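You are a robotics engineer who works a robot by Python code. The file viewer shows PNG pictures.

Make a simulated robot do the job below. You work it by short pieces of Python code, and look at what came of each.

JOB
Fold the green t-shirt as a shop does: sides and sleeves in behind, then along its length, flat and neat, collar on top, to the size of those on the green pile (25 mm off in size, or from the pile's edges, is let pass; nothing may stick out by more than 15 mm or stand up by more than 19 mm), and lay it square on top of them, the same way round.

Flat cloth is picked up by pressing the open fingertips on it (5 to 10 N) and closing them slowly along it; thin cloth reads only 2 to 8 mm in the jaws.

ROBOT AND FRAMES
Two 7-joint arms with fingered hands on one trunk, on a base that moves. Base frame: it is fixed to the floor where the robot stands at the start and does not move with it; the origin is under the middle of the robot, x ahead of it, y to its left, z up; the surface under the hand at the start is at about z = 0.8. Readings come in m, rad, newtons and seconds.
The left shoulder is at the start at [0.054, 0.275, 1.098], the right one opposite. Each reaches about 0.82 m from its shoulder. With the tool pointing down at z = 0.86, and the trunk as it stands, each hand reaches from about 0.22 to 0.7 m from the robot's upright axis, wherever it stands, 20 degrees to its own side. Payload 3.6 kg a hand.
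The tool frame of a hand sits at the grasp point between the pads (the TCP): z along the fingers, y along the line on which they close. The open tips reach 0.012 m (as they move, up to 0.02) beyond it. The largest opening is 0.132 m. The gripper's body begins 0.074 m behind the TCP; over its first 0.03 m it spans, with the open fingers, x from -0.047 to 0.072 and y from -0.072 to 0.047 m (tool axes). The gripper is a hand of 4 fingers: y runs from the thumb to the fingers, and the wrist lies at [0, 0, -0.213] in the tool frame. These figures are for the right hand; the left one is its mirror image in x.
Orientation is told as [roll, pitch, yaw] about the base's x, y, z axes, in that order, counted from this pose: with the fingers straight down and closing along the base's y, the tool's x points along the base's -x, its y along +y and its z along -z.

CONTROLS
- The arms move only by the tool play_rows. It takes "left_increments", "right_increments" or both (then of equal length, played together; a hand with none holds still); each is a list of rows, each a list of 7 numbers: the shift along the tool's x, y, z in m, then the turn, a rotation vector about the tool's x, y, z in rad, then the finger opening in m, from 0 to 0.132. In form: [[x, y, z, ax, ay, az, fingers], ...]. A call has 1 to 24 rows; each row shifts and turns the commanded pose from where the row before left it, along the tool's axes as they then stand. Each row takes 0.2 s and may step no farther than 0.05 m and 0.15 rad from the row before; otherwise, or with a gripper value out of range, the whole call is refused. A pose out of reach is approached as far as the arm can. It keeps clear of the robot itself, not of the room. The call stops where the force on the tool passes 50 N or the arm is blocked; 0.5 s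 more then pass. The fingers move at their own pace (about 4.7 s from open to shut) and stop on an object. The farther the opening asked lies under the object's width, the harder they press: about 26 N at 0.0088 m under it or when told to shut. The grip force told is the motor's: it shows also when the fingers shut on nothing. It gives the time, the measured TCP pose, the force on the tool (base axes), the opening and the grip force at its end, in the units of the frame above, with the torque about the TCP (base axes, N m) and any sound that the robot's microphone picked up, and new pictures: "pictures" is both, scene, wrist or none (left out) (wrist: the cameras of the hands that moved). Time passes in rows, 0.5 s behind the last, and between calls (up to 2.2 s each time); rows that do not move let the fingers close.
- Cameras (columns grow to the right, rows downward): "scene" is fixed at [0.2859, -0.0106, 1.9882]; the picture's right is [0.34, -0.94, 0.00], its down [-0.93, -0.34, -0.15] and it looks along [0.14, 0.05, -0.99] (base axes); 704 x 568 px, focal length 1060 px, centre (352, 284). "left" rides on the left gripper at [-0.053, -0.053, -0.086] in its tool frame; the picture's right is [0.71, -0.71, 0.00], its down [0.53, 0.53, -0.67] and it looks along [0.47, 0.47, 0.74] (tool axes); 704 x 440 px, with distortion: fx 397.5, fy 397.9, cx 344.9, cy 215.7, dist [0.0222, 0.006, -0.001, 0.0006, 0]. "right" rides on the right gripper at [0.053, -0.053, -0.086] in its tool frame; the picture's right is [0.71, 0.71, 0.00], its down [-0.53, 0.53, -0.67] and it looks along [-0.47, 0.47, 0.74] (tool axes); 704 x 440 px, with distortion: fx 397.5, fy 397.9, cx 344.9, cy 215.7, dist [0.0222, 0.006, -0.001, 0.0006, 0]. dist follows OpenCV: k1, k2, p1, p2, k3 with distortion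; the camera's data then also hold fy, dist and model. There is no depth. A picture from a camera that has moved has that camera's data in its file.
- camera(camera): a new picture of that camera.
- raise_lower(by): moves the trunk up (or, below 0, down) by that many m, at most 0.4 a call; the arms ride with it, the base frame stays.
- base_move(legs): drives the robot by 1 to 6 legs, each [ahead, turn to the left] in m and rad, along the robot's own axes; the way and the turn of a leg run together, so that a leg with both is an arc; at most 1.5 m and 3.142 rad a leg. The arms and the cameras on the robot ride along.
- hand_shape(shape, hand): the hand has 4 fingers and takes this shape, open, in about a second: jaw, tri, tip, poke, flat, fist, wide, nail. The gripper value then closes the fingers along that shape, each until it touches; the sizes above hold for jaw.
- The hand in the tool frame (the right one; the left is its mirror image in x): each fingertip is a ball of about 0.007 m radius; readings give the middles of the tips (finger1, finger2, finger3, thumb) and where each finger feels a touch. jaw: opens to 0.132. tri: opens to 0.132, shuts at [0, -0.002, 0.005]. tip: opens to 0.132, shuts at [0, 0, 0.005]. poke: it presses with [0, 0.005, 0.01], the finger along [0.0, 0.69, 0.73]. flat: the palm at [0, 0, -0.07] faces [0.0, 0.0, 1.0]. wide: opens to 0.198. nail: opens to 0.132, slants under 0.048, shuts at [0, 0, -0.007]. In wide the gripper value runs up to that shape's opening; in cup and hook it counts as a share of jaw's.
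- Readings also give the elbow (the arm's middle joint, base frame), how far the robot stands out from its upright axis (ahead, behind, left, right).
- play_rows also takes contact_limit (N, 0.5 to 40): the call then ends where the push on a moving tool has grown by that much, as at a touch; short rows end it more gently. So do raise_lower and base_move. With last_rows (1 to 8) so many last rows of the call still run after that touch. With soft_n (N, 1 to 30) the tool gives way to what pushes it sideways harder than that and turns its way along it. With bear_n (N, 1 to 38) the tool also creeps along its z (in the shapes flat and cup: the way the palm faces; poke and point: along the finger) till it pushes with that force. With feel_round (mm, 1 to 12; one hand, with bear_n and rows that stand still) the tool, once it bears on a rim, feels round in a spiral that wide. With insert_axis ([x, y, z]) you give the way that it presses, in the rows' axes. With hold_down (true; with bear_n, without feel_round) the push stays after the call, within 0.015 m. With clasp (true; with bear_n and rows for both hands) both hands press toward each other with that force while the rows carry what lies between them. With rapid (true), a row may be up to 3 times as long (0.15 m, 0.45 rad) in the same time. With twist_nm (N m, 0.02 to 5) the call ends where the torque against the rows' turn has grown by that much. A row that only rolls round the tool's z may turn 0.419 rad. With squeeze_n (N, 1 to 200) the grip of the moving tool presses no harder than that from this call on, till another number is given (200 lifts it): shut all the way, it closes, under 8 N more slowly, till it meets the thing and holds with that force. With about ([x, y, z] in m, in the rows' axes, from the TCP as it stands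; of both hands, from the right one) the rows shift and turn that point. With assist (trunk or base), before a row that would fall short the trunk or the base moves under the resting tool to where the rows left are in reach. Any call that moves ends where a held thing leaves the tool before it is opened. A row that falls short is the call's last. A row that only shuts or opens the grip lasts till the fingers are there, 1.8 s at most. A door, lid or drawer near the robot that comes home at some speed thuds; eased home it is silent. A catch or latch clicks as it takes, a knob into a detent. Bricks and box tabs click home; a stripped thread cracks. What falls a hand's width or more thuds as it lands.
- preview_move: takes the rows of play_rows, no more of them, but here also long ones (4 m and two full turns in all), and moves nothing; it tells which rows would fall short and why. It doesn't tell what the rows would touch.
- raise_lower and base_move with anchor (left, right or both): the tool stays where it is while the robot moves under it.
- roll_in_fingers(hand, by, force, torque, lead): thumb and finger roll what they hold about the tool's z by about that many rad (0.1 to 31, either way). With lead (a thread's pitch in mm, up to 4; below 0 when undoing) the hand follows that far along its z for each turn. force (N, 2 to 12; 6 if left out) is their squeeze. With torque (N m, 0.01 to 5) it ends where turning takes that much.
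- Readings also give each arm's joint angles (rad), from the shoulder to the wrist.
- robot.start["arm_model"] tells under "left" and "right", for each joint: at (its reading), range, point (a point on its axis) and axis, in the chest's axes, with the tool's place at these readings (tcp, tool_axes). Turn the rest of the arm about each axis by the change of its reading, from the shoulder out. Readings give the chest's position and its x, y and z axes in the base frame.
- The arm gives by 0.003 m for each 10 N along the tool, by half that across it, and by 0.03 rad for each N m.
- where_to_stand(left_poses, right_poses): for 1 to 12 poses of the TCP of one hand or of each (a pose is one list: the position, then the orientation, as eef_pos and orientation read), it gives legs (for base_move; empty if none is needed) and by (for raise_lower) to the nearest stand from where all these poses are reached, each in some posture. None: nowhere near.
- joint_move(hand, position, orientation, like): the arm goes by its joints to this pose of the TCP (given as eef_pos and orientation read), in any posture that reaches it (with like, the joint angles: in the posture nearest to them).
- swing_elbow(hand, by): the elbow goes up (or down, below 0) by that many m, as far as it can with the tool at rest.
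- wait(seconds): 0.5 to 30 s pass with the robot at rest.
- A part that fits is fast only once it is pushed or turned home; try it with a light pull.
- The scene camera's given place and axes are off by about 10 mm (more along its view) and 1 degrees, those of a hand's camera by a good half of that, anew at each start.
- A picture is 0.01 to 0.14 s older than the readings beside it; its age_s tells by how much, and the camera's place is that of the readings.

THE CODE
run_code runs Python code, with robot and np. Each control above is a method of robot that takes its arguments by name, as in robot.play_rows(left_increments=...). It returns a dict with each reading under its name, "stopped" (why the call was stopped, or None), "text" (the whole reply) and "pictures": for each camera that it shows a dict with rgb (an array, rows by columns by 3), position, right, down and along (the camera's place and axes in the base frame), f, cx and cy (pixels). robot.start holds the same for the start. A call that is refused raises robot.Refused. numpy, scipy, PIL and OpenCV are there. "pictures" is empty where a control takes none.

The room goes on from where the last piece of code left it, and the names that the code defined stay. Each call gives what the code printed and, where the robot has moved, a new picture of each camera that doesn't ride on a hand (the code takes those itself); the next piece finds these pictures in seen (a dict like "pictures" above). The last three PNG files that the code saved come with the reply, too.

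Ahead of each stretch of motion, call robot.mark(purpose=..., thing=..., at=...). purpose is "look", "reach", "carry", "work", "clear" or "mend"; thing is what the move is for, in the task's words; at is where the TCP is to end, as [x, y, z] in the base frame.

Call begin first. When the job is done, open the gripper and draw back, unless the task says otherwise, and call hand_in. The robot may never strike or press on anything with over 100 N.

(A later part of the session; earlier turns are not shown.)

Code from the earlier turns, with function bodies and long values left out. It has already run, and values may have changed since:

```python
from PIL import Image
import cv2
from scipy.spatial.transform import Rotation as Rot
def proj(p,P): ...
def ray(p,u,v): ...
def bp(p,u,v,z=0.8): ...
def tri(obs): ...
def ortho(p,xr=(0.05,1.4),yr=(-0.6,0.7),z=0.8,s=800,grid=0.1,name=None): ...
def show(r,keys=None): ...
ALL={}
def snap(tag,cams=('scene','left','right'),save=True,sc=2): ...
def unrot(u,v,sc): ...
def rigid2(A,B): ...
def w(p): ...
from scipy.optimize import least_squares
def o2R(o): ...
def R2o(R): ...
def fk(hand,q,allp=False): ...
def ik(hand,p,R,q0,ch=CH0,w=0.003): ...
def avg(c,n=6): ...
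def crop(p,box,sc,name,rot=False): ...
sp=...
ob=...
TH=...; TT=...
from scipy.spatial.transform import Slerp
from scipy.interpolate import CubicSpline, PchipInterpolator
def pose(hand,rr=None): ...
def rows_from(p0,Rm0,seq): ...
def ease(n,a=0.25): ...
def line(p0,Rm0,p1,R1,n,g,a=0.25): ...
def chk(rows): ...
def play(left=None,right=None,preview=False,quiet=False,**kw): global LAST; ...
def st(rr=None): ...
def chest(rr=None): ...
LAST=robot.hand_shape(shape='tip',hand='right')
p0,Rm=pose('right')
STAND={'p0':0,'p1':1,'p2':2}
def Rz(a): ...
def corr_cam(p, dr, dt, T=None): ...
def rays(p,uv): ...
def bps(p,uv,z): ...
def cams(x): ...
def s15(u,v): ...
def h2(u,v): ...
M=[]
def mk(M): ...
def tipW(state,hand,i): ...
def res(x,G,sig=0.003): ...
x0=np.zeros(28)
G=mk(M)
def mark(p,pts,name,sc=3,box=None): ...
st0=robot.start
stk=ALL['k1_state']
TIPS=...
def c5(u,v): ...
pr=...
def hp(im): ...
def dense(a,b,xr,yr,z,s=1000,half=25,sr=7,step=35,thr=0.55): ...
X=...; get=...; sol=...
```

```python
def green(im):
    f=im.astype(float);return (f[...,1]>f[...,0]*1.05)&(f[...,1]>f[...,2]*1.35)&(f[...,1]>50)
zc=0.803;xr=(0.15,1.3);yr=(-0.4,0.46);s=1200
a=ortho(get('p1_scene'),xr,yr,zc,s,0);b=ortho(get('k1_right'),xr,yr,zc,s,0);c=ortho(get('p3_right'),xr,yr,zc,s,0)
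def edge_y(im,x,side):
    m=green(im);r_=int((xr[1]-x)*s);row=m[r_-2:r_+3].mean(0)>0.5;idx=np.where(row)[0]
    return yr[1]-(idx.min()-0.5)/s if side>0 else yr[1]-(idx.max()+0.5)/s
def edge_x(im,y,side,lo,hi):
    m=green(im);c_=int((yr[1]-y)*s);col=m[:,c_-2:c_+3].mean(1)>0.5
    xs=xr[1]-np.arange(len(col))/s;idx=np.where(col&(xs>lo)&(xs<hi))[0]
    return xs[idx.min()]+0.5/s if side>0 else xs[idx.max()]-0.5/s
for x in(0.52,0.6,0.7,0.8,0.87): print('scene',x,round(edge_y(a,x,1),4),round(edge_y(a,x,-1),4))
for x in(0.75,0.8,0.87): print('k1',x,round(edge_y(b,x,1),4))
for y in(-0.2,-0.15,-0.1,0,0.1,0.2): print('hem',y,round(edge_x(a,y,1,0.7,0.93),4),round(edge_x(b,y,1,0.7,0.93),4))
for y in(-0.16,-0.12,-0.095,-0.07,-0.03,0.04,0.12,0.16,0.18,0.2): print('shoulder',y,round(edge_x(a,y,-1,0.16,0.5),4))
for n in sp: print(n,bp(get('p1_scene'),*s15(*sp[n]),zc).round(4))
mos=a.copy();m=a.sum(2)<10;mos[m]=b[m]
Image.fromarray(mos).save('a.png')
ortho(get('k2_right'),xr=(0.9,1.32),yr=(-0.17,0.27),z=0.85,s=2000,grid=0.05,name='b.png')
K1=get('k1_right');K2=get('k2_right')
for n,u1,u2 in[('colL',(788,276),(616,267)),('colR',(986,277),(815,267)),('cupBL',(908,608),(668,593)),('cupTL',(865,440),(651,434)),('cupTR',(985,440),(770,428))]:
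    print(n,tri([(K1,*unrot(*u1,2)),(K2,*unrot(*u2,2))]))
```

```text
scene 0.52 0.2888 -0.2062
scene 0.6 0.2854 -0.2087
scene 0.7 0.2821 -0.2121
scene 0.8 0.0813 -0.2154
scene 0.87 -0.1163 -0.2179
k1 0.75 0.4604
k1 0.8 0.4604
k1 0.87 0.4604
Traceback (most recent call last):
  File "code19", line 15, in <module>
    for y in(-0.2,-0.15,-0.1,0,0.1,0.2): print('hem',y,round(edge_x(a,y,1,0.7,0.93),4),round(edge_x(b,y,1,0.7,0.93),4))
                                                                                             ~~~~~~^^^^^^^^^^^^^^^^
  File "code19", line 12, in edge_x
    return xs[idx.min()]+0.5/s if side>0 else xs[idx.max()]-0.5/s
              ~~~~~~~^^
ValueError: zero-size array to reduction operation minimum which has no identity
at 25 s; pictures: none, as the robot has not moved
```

```python
def tr(f,*a):
    try: return round(f(*a),4)
    except Exception: return None
b2=b.copy();b2[:,:int((yr[1]-0.35)*s)]=0
for x in(0.75,0.8,0.87): print('k1',x,tr(edge_y,b2,x,1))
for y in(-0.2,-0.15,-0.1,0,0.1,0.2): print('hem',y,tr(edge_x,a,y,1,0.7,0.93),tr(edge_x,b,y,1,0.7,0.93))
for y in(-0.16,-0.12,-0.095,-0.07,-0.03,0.04,0.12,0.16,0.18,0.2): print('shoulder',y,tr(edge_x,a,y,-1,0.16,0.5))
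for n in sp: print(n,bp(get('p1_scene'),*s15(*sp[n]),zc).round(4))
mos=a.copy();m=a.sum(2)<10;mos[m]=b[m]
Image.fromarray(mos).save('a.png')
ortho(get('k2_right'),xr=(0.9,1.32),yr=(-0.17,0.27),z=0.85,s=2000,grid=0.05,name='b.png')
K1=get('k1_right');K2=get('k2_right')
for n,u1,u2 in[('colL',(788,276),(616,267)),('colR',(986,277),(815,267)),('cupBL',(908,608),(668,593)),('cupTL',(865,440),(651,434)),('cupTR',(985,440),(770,428))]:
    print(n,tri([(K1,*unrot(*u1,2)),(K2,*unrot(*u2,2))]))
```

```text
k1 0.75 0.2488
k1 0.8 0.2738
k1 0.87 0.2721
hem -0.2 0.8738 None
hem -0.15 0.8754 0.8754
hem -0.1 0.8638 0.8771
hem 0 0.8288 0.8804
hem 0.1 0.7938 0.8838
hem 0.2 0.7579 0.8871
shoulder -0.16 0.2154
shoulder -0.12 0.2004
shoulder -0.095 0.1846
shoulder -0.07 0.1663
shoulder -0.03 0.1829
shoulder 0.04 0.2021
shoulder 0.12 0.1912
shoulder 0.16 0.2054
shoulder 0.18 0.2137
shoulder 0.2 0.2221
rtip [ 0.3383 -0.3327  0.803 ]
rbot [ 0.4767 -0.2558  0.803 ]
rarm [ 0.459  -0.2064  0.803 ]
rsh [ 0.2333 -0.1619  0.803 ]
cupA [0.4744 0.0194 0.803 ]
cupB [0.4758 0.0659 0.803 ]
straw [0.3227 0.0876 0.803 ]
rhem [ 0.8729 -0.2179  0.803 ]
ltip [0.3641 0.4253 0.803 ]
lbot [0.4953 0.3383 0.803 ]
larm [0.4763 0.2902 0.803 ]
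rneck [ 0.1933 -0.0422  0.803 ]
rcol [ 0.1781 -0.0274  0.803 ]
lcol [0.1827 0.1283 0.803 ]
colL (array([1.04090772, 0.23844357, 0.84092714]), [array([-0. ,  0.3]), array([-0. , -0.3])])
colR (array([1.18963161, 0.24845928, 0.8316427 ]), [array([ 0. , -0.3]), array([-0. ,  0.3])])
cupBL (array([ 1.08339129, -0.04246405,  0.84621297]), [array([0. , 0.1]), array([ 0. , -0.1])])
cupTL (array([1.07286268, 0.05625896, 0.85813091]), [array([ 0. , -1.2]), array([0. , 1.1])])
cupTR (array([1.14086991, 0.05909097, 0.85661684]), [array([ 0. , -0.4]), array([0. , 0.4])])
at 25 s; pictures: a.png, b.png
```

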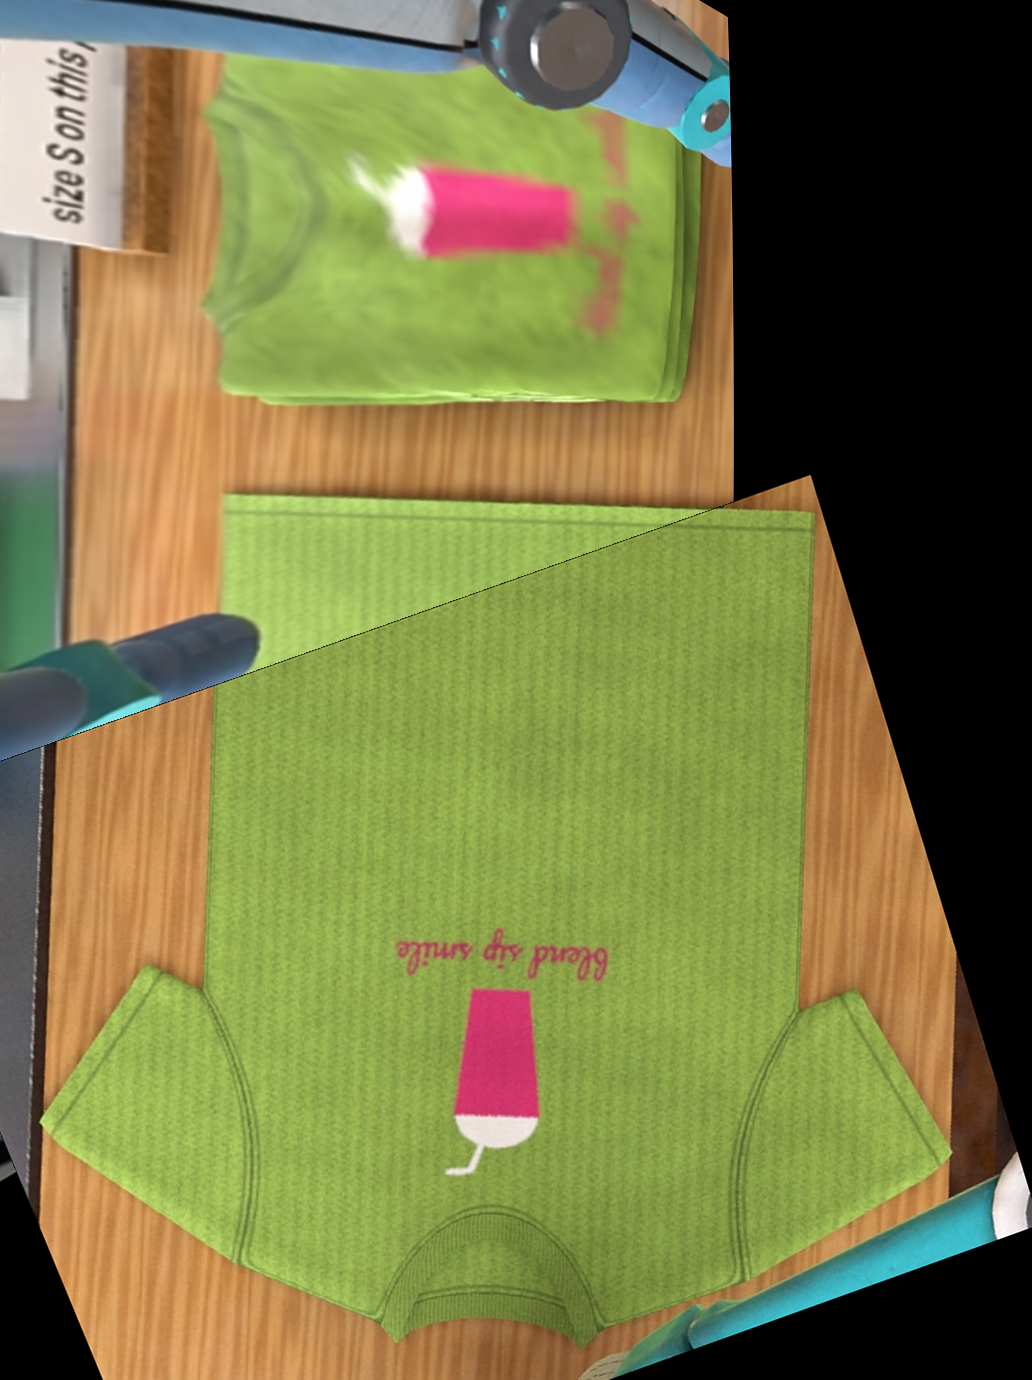

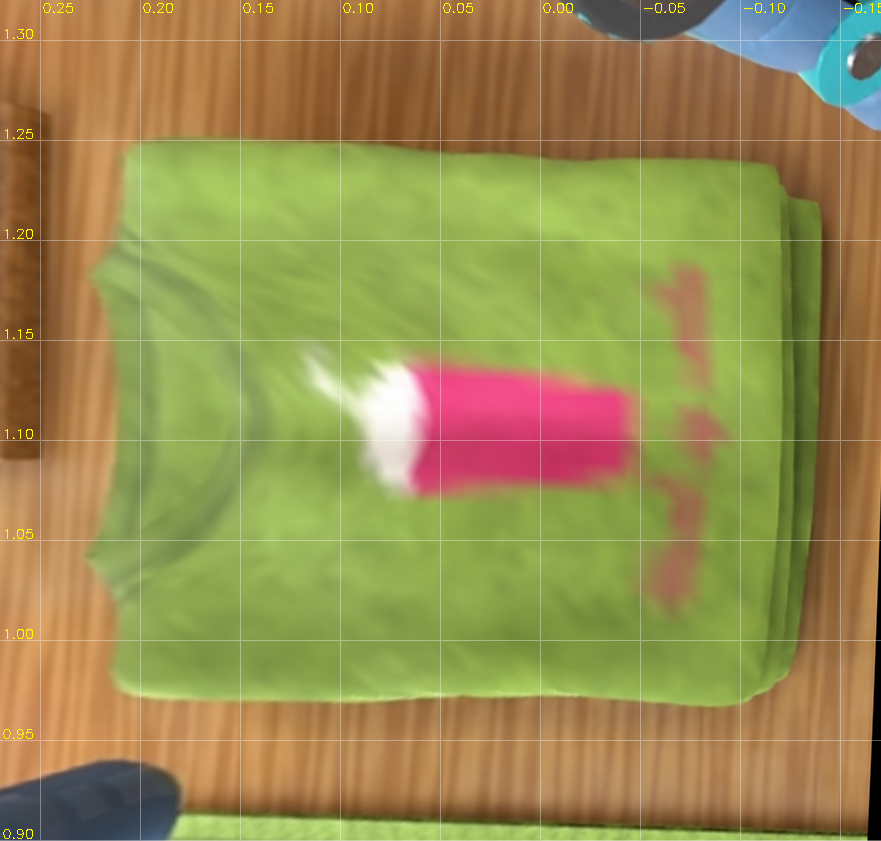

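```python
ANG=-0.0335;O=np.array([0.1804,0.0505,0]);es=np.array([np.cos(ANG),np.sin(ANG),0]);et=np.array([-np.sin(ANG),np.cos(ANG),0]);ez=np.array([0,0,1.])
def SH(s_,t_,z): return O+es*s_+et*t_+ez*z
RG=o2R([0,0,np.pi+ANG])
def sm(x): x=np.clip(x,0,1);return x*x*(3-2*x)
def approach(hand,p1,R1,n,g,hfrac=0.75,zstart=0.3,rfrac=0.95):
    p0,Rm=pose(hand);sl=Slerp([0,1],Rot.from_matrix([Rm,R1]));out=[]
    nr=int(round(n*rfrac));er=np.r_[ease(nr,0.15),np.ones(n-nr)]
    for i in range(n):
        u=(i+1)/n;p=p0+(p1-p0)*sm(u/hfrac);p[2]=p0[2]+(p1[2]-p0[2])*sm((u-zstart)/(1-zstart))
        out.append((p,sl(min(er[i],1)).as_matrix(),g))
    return out
gL=SH(0.058,-0.137,0.835);gR=SH(0.676,-0.137,0.835);print(gL,gR)
robot.mark(purpose='reach',thing='green t-shirt: shoulder and hem on the near fold line',at=list(gR))
LAST=robot.hand_shape(shape='tip',hand='left')
sL=approach('left',gL,RG,21,0.05);sR=approach('right',gR,RG,21,0.05,zstart=0.4)
o=play(sL,sR,preview=True)
if 'every row is in reach' in o['text']:
    play(sL,sR)
    P=snap('g1',sc=1.5);ALL['g1_state']=LAST;print(LAST['left_fingertips'],LAST['right_fingertips'],LAST['left_joint angles'],LAST['right_joint angles'])
```

```text
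[ 0.23377882 -0.08836577  0.835     ] [ 0.85143207 -0.1090649   0.835     ]
{'left_increments': (21, np.float64(0.0265), np.float64(0.093)), 'right_increments': (21, np.float64(0.0329), np.float64(0.132))}
every row is in reach
left fingertips at the last pose, as now bent (base frame): [[0.141, -0.086, 0.843], [0.232, -0.162, 0.831], [0.327, -0.092, 0.843], [0.237, -0.016, 0.831]]
right fingertips at the last pose, as now bent (base frame): [[0.948, -0.112, 0.843], [0.85, -0.182, 0.829], [0.756, -0.107, 0.843], [0.855, -0.037, 0.829]]
{'left_increments': (21, np.float64(0.0265), np.float64(0.093)), 'right_increments': (21, np.float64(0.0329), np.float64(0.132))}
t 31.8 stopped None
left [0.2342, -0.0888, 0.8359] [0.002, 0.0, 3.109] F [-0.2, 0.1, 0.2] w 0.0506 gf 0.0
right [0.8521, -0.1096, 0.8341] [-0.004, 0.002, 3.116] F [-0.1, 0.0, 0.4] w 0.0496 gf 0.1
[[-0.0933, -0.0005, -0.0058], [-0.0006, 0.0314, 0.0044], [0.0909, 0.0, -0.0052], [0.0, -0.0323, 0.0044]] [[0.0934, -0.0002, -0.0071], [-0.0004, 0.031, 0.0052], [-0.0923, -0.0003, -0.0057], [-0.0005, -0.0318, 0.0047]] [1.492, 1.588, -1.658, 2.105, -1.504, 1.182, 0.878] [1.667, 1.075, -1.707, 1.946, -1.473, 1.182, 1.066]
at 32 s; pictures: scene, g1_scene.png, g1_left.png, g1_right.png
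```

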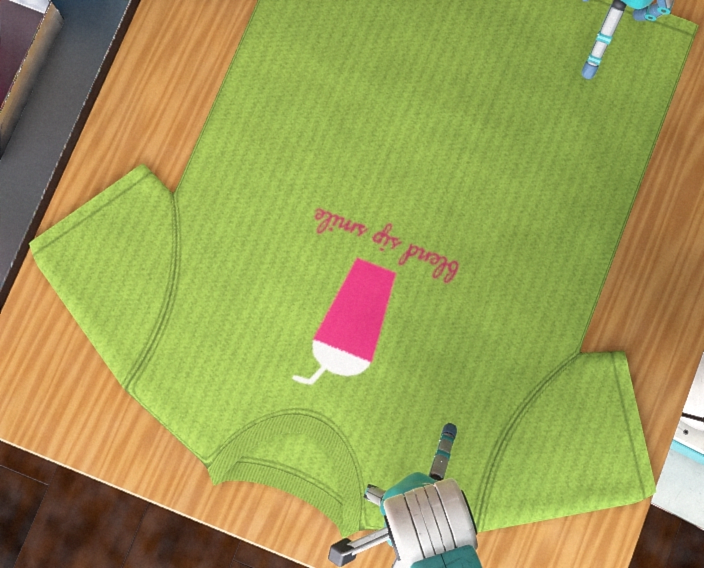

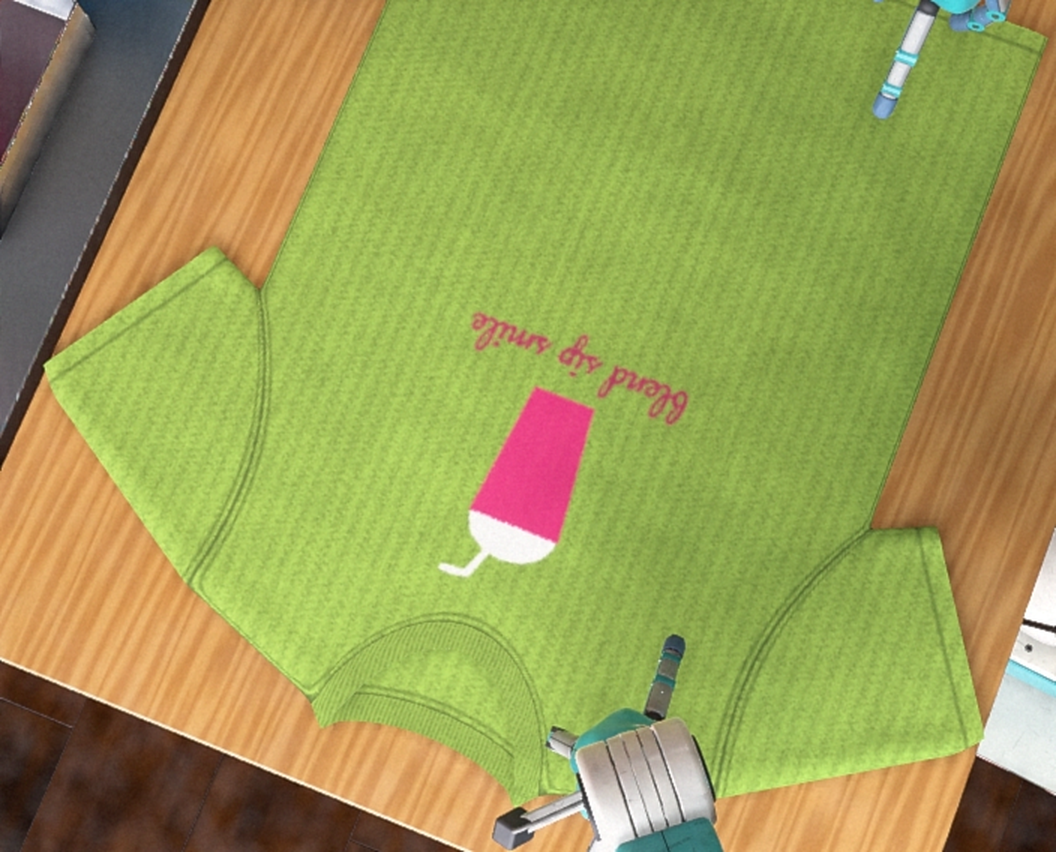

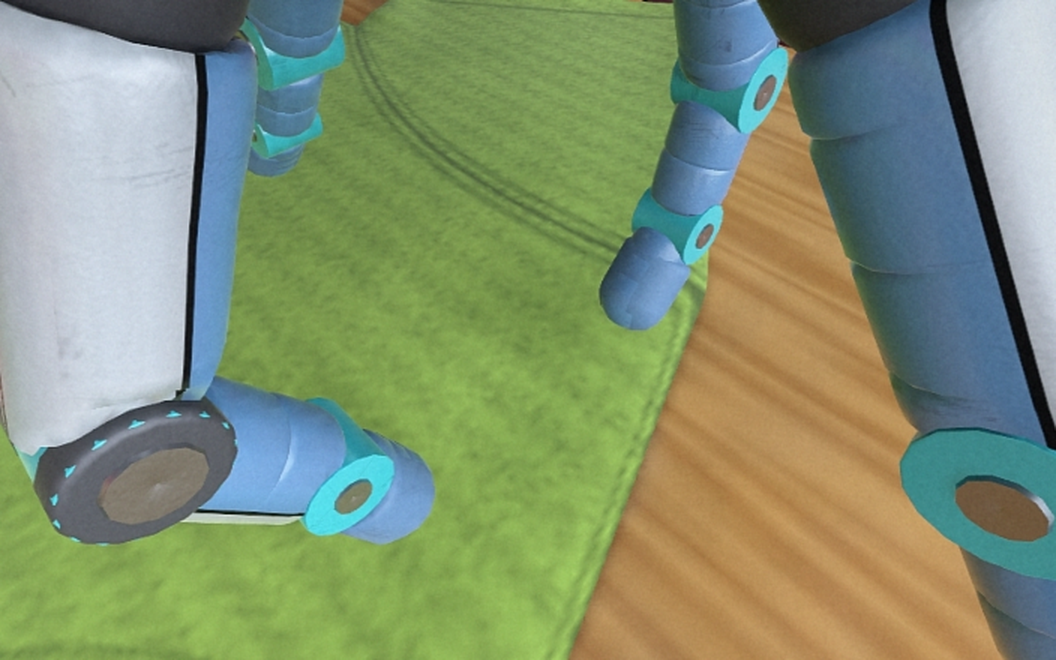

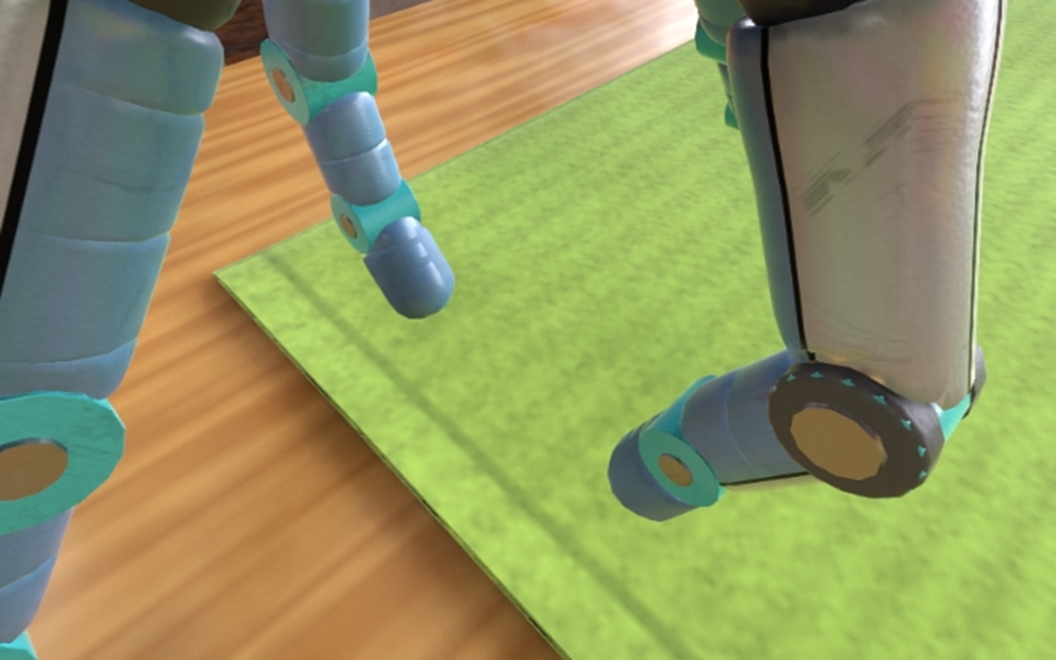

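```python
def ortho_tool(key,hand,state,z,name,half=0.14,s=3000):
    p=get(key);c=np.array(state[hand+'_eef_pos'])
    xr=(c[0]-half,c[0]+half);yr=(c[1]-half,c[1]+half)
    im=ortho(p,xr,yr,z,s,0.02)
    for i in range(4):
        T=tipW(state,hand,i);cv2.circle(im,(int((yr[1]-T[1])*s),int((xr[1]-T[0])*s)),int(0.007*s),(255,0,0),2)
    if name: Image.fromarray(im).save(name)
    return im
ortho_tool('g1_left','left',LAST,0.803,'a.png');ortho_tool('g1_right','right',LAST,0.803,'b.png')
print(bp(get('g1_right'),*unrot(212,273,1.5),0.803),bp(get('g1_left'),*unrot(706,283,1.5),0.803))
mark(get('g1_scene'),[tipW(LAST,hd,i) for i in range(4) for hd in('left','right')],'c.png',2)
```

```text
[ 0.87876193 -0.21477503  0.803     ] [ 0.23477063 -0.15962907  0.803     ]
at 32 s; pictures: a.png, b.png, c.png
```

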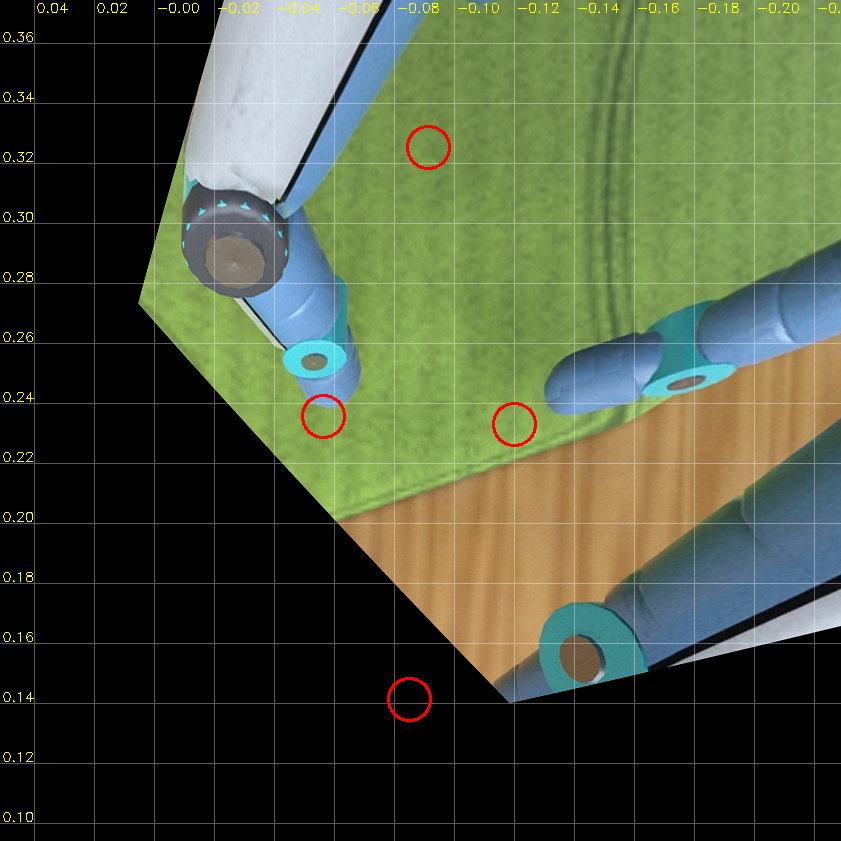

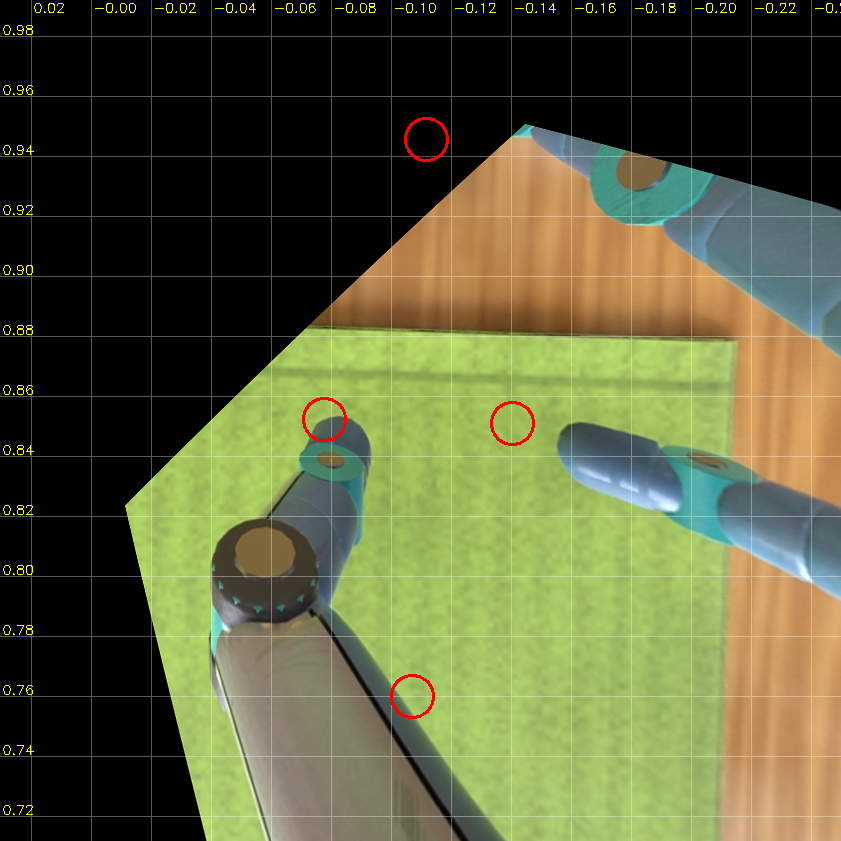

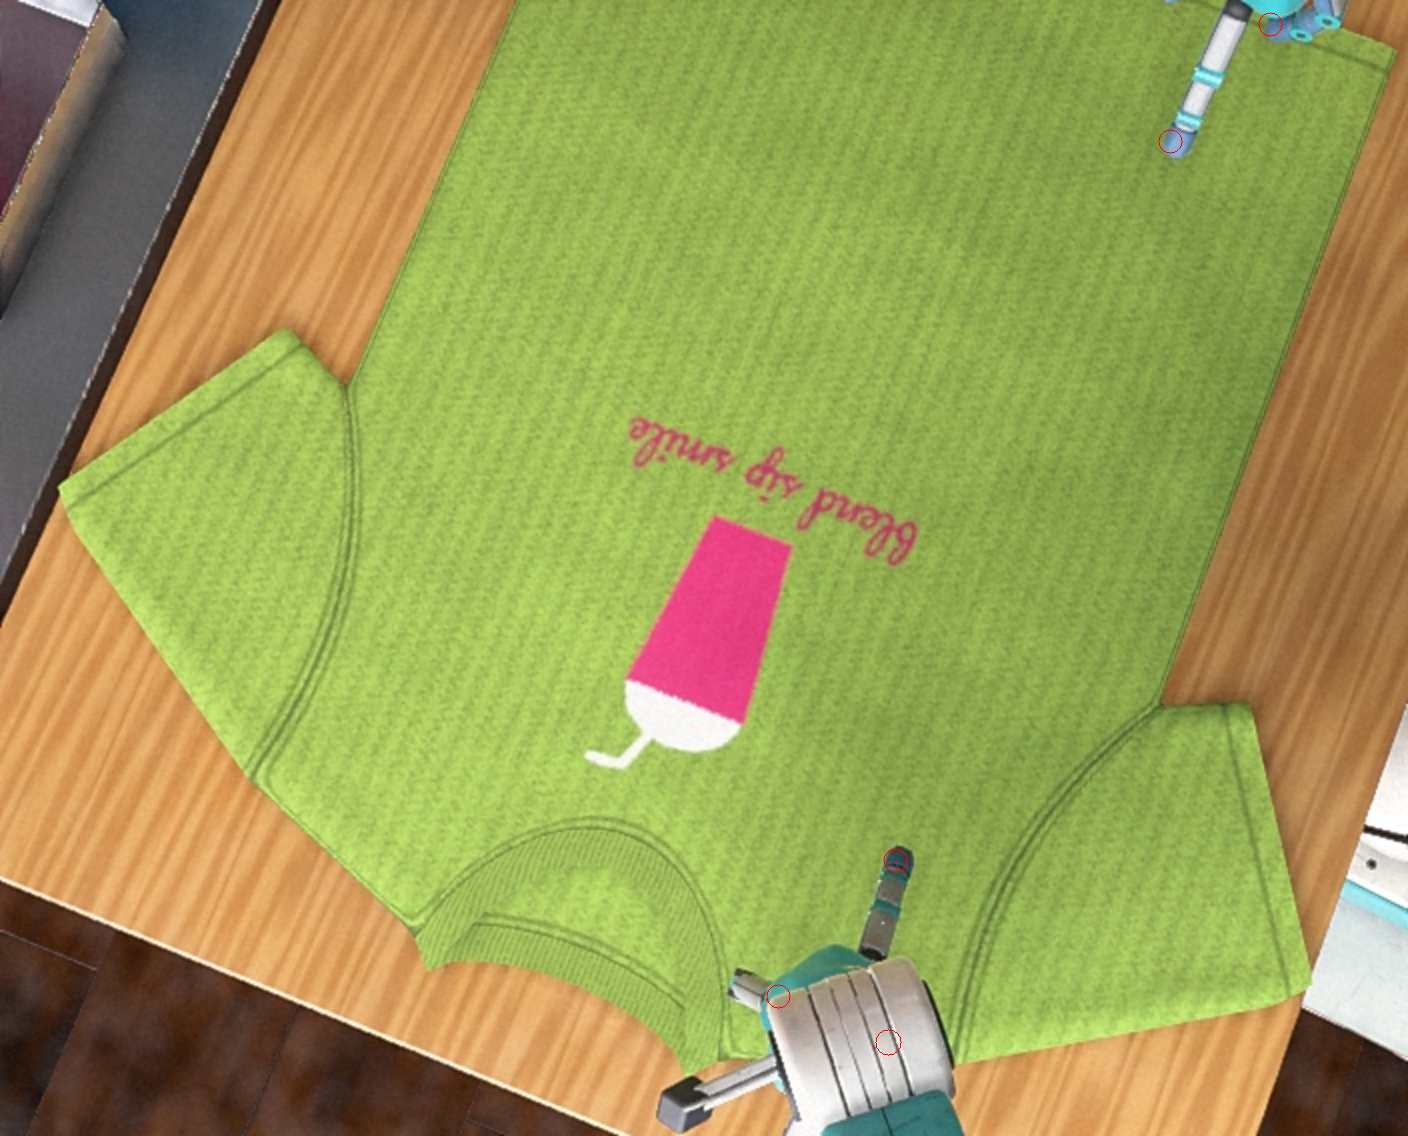

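```python
robot.mark(purpose='reach',thing='green t-shirt: pinch shoulder and hem',at=[0.858,-0.107,0.813])
pL,_=pose('left');pR,_=pose('right')
tL=np.array([0.2345,-0.0875,0.818]);tR=np.array([0.858,-0.107,0.818])
sL=line(pL,pose('left')[1],tL,RG,2,0.05)+[(tL,RG,0.05)]*6
sR=line(pR,pose('right')[1],tR,RG,2,0.05)+[(tR,RG,0.05)]*6
play(sL,sR,bear_n=7);print(LAST['text'])
```

```text
{'left_increments': (8, np.float64(0.009), np.float64(0.001)), 'right_increments': (8, np.float64(0.0087), np.float64(0.005))}
t 33.9 stopped None
left [0.2349, -0.0866, 0.8154] [-0.011, 0.002, 3.11] F [0.1, 0.9, 7.9] w 0.042 gf 1.0
right [0.858, -0.107, 0.812] [-0.002, 0.002, 3.107] F [-1.0, -0.3, 6.9] w 0.0504 gf 0.1
time: 33.9
left_eef_pos: [0.2349, -0.0866, 0.8154]
left_orientation: [-0.011, 0.002, 3.11]
left_wrist_force: [0.1, 0.9, 7.9]
left_mean force: [-0.32, 0.42, 7.58]
left_torque: [0.17, -0.03, 0.01]
left_grip_width: 0.042
left_grip_force: 1.0
left_shape: tip
left_fingertips: [[-0.0875, -0.0001, -0.0045], [-0.0003, 0.0226, 0.003], [0.0895, -0.0005, -0.0036], [0.0003, -0.0256, 0.004]]
left_joint angles: [1.445, 1.56, -1.669, 2.091, -1.555, 1.131, 0.895]
left_elbow: [0.0431, -0.2701, 1.149]
right_eef_pos: [0.858, -0.107, 0.812]
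right_orientation: [-0.002, 0.002, 3.107]
right_wrist_force: [-1.0, -0.3, 6.9]
right_mean force: [-0.34, -0.58, 6.63]
right_torque: [-0.14, -0.04, 0.0]
right_grip_width: 0.0504
right_grip_force: 0.1
right_shape: tip
right_fingertips: [[0.0934, -0.0002, -0.0071], [-0.0004, 0.031, 0.0052], [-0.0923, -0.0003, -0.0057], [-0.0005, -0.0318, 0.0047]]
right_joint angles: [1.621, 1.061, -1.721, 1.918, -1.511, 1.15, 1.061]
right_elbow: [1.068, -0.2692, 1.1419]
left joints allow a turn about the tool's z of: [3.84, -2.094]
right joints allow a turn about the tool's z of: [1.92, -4.014]
trunk travel left (down, up): [-0.35, 0.325]
robot x, y, heading: [0.5737, -0.5143, 1.452]
stands out: [0.52, 0.26, 0.63, 0.53]
chest position: [0.5768, -0.5025, 1.0736]
chest axes: [[0.1204, 0.9908, -0.0621], [-0.9927, 0.1206, 0.0001], [0.0076, 0.0617, 0.9981]]
at 34 s; pictures: scene
```

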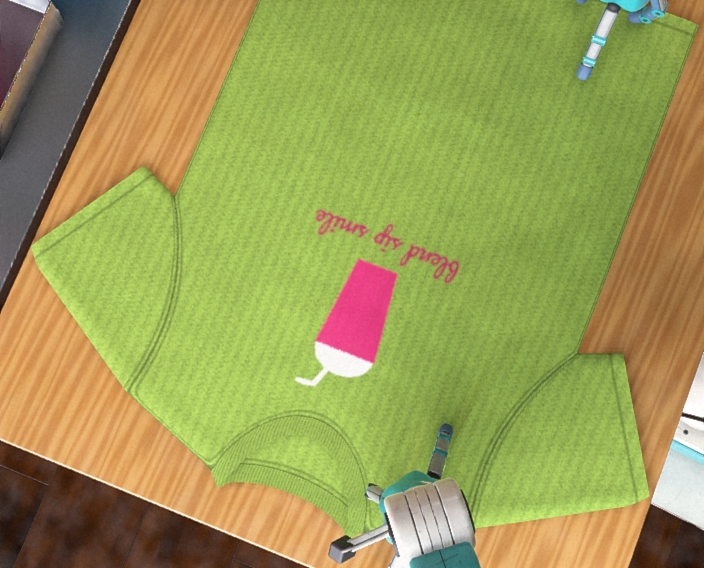

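```python
gs=[0.040,0.035,0.030,0.025,0.020,0.015,0.010,0.005,0.0,0.0,0.0,0.0]
rows=[[0,0,0,0,0,0,g] for g in gs]
LAST=robot.play_rows(left_increments=rows,right_increments=rows,bear_n=7);st();print(LAST['text'])
P=snap('g2',sc=1.5);ALL['g2_state']=LAST
```

```text
t 38.4 stopped None
left [0.2346, -0.087, 0.8137] [-0.009, 0.003, 3.11] F [0.6, 1.2, 7.8] w 0.0155 gf 26.3
right [0.8579, -0.1069, 0.8083] [-0.007, 0.002, 3.107] F [-0.5, 0.3, 6.0] w 0.0153 gf 25.9
time: 38.4
left_eef_pos: [0.2346, -0.087, 0.8137]
left_orientation: [-0.009, 0.003, 3.11]
left_wrist_force: [0.6, 1.2, 7.8]
left_mean force: [0.19, 0.79, 6.6]
left_torque: [0.04, -0.03, 0.01]
left_grip_width: 0.0155
left_grip_force: 26.3
left_shape: tip
left_fingertips: [[-0.0753, -0.0002, 0.0038], [0.0005, 0.0067, 0.001], [0.0807, 0.0013, 0.0024], [-0.0001, -0.0074, 0.0018]]
left_joint angles: [1.44, 1.56, -1.667, 2.089, -1.557, 1.129, 0.895]
left_elbow: [0.0431, -0.2701, 1.149]
right_eef_pos: [0.8579, -0.1069, 0.8083]
right_orientation: [-0.007, 0.002, 3.107]
right_wrist_force: [-0.5, 0.3, 6.0]
right_mean force: [-0.15, 0.09, 6.43]
right_torque: [0.06, 0.0, -0.01]
right_grip_width: 0.0153
right_grip_force: 25.9
right_shape: tip
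right_fingertips: [[0.0814, -0.0001, 0.0018], [0.0002, 0.0065, 0.0013], [-0.0836, 0.0001, 0.0007], [-0.0003, -0.0073, 0.0021]]
right_joint angles: [1.613, 1.058, -1.723, 1.918, -1.524, 1.143, 1.066]
right_elbow: [1.0681, -0.2688, 1.14]
left joints allow a turn about the tool's z of: [3.84, -2.094]
right joints allow a turn about the tool's z of: [1.92, -4.014]
trunk travel left (down, up): [-0.35, 0.325]
robot x, y, heading: [0.5737, -0.5143, 1.452]
stands out: [0.52, 0.26, 0.63, 0.53]
chest position: [0.5768, -0.5024, 1.0736]
chest axes: [[0.1205, 0.9908, -0.0622], [-0.9927, 0.1207, 0.0001], [0.0076, 0.0618, 0.9981]]
at 38 s; pictures: scene, g2_scene.png, g2_left.png, g2_right.png
```

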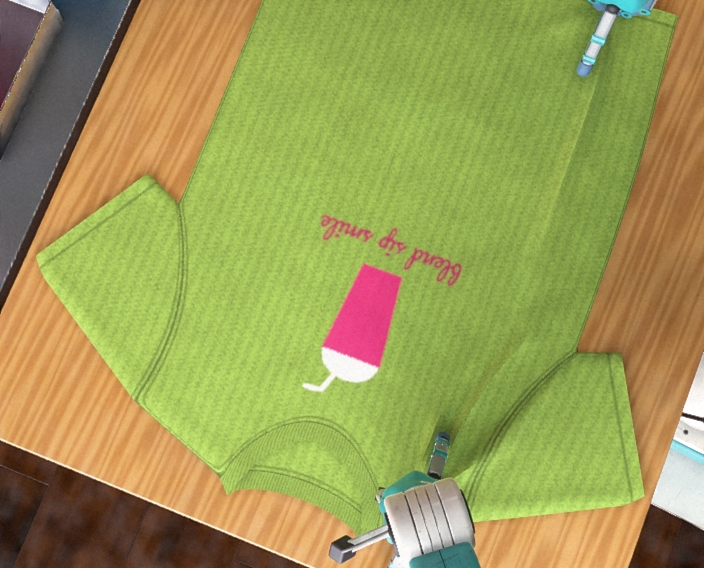

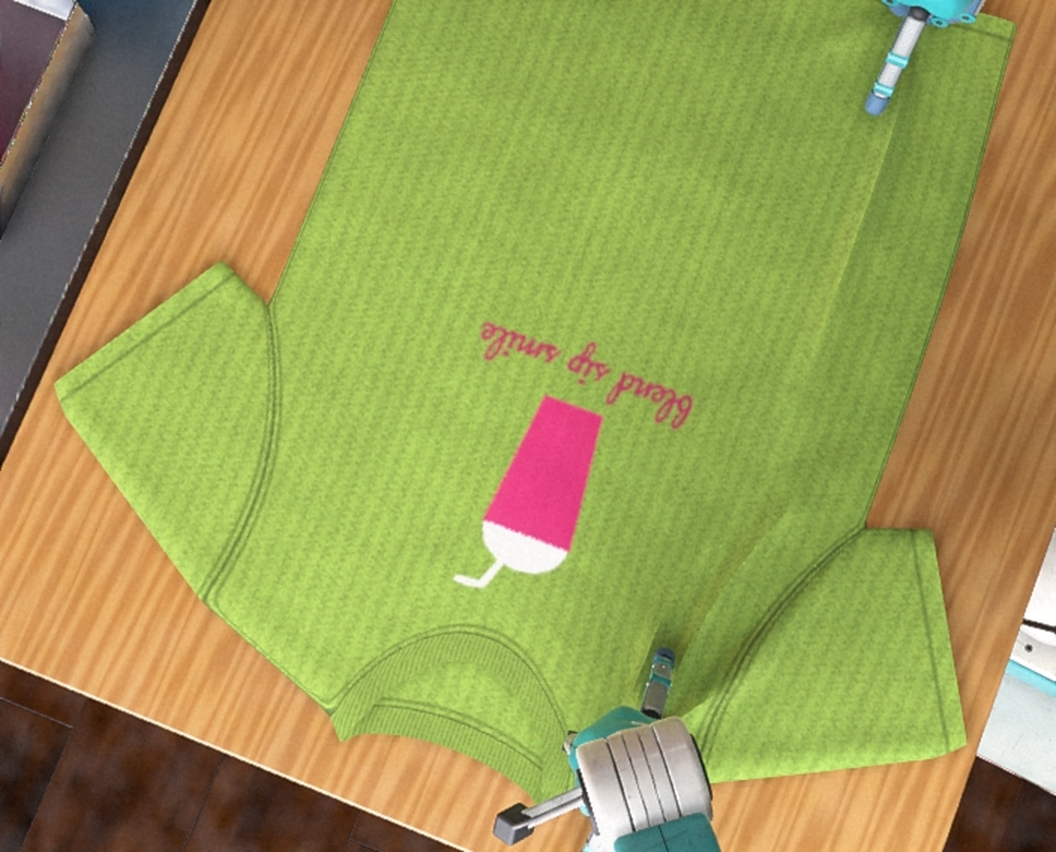

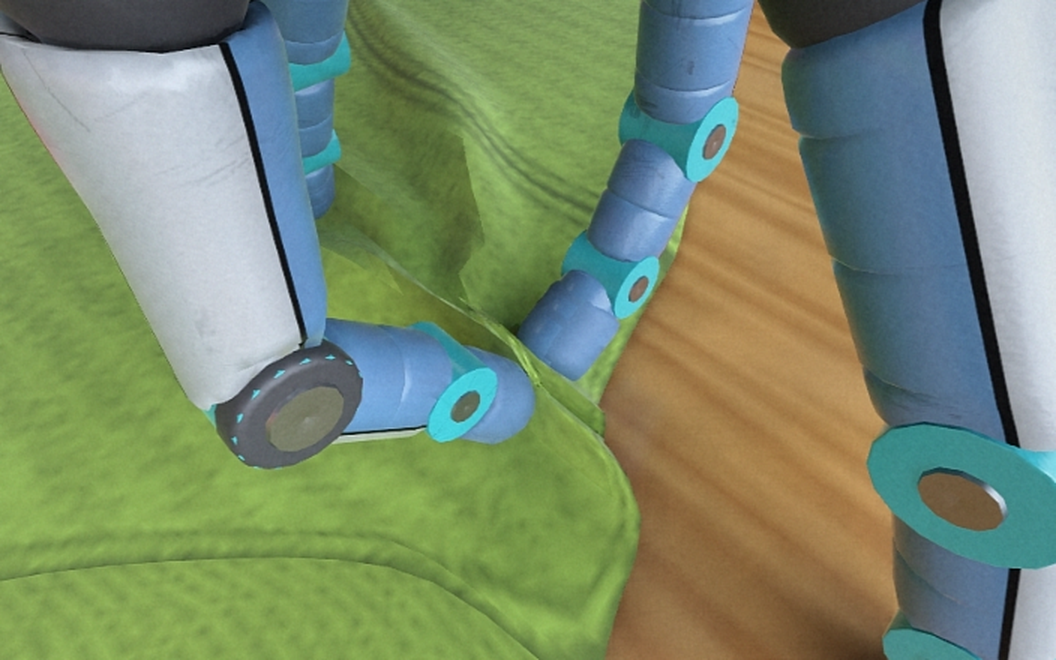

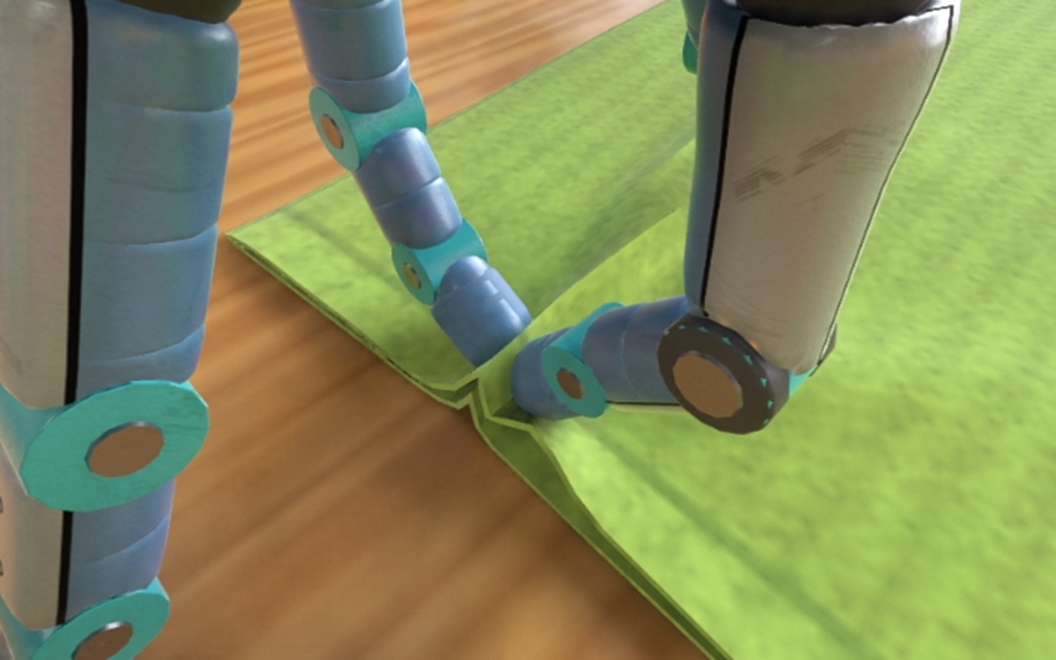

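```python
GL=pose('left')[0].copy();GR=pose('right')[0].copy()
def Rtool(tilt_s,tilt_t):
    # tilt_s: turn about the shirt's length axis (+: fingers point to +t); tilt_t: turn about its cross axis
    return Rot.from_rotvec(es*tilt_s).as_matrix()@Rot.from_rotvec(et*tilt_t).as_matrix()@RG
def both(dt,z,pull=0.0,tilt_s=0.0,tilt=0.0,g=0.0,dzL=0.004,ds=0.0):
    a=GL+et*dt-es*(pull/2-ds);b=GR+et*dt+es*(pull/2+ds)
    a=np.array([a[0],a[1],z+dzL]);b=np.array([b[0],b[1],z])
    return (a,Rtool(tilt_s,-tilt),g),(b,Rtool(tilt_s,tilt),g)
a_,b_=both(0,0.9,tilt=0.2);print('inner finger rise L',(a_[1]@[0.08,0,0])[2],'R',(b_[1]@[-0.08,0,0])[2], 'z axis at +tilt_s',Rtool(0.2,0)[:,2])
def path(keys,n,a=0.2,g=0.0,**kw):
    K=np.array(keys,float);d=np.r_[0,np.cumsum(np.hypot(np.diff(K[:,0]),np.diff(K[:,1]))+1e-6)];d/=d[-1]
    f=PchipInterpolator(d,K);L_=[];R_=[]
    for u in ease(n,a):
        k=f(min(u,1));l,r_=both(*k,g=g,**kw);L_.append(l);R_.append(r_)
    return L_,R_
robot.mark(purpose='work',thing='green t-shirt: fold the near side and sleeve in behind',at=list(both(-0.1,0.815)[1][0]))
sL,sR=path([(0,0.8085,0,0,0),(0.006,0.835,0.002,0,0.08),(0.04,0.90,0.004,0,0.18)],7)
play(sL,sR)
P=snap('g3',sc=1.5);ALL['g3_state']=LAST
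```

```text
inner finger rise L 0.0158935464636049 R 0.0158935464636049 z axis at +tilt_s [ 0.00665418  0.19855786 -0.98006658]
{'left_increments': (7, np.float64(0.0171), np.float64(0.047)), 'right_increments': (7, np.float64(0.0171), np.float64(0.047))}
t 40.2 stopped None
left [0.2342, -0.0463, 0.9009] [0.003, 0.172, 3.108] F [0.3, -0.1, -0.4] w 0.0153 gf 26.0
right [0.8615, -0.066, 0.897] [0.009, -0.178, 3.107] F [-0.3, 0.2, 0.3] w 0.0143 gf 26.0
at 41 s; pictures: scene, g3_scene.png, g3_left.png, g3_right.png
```

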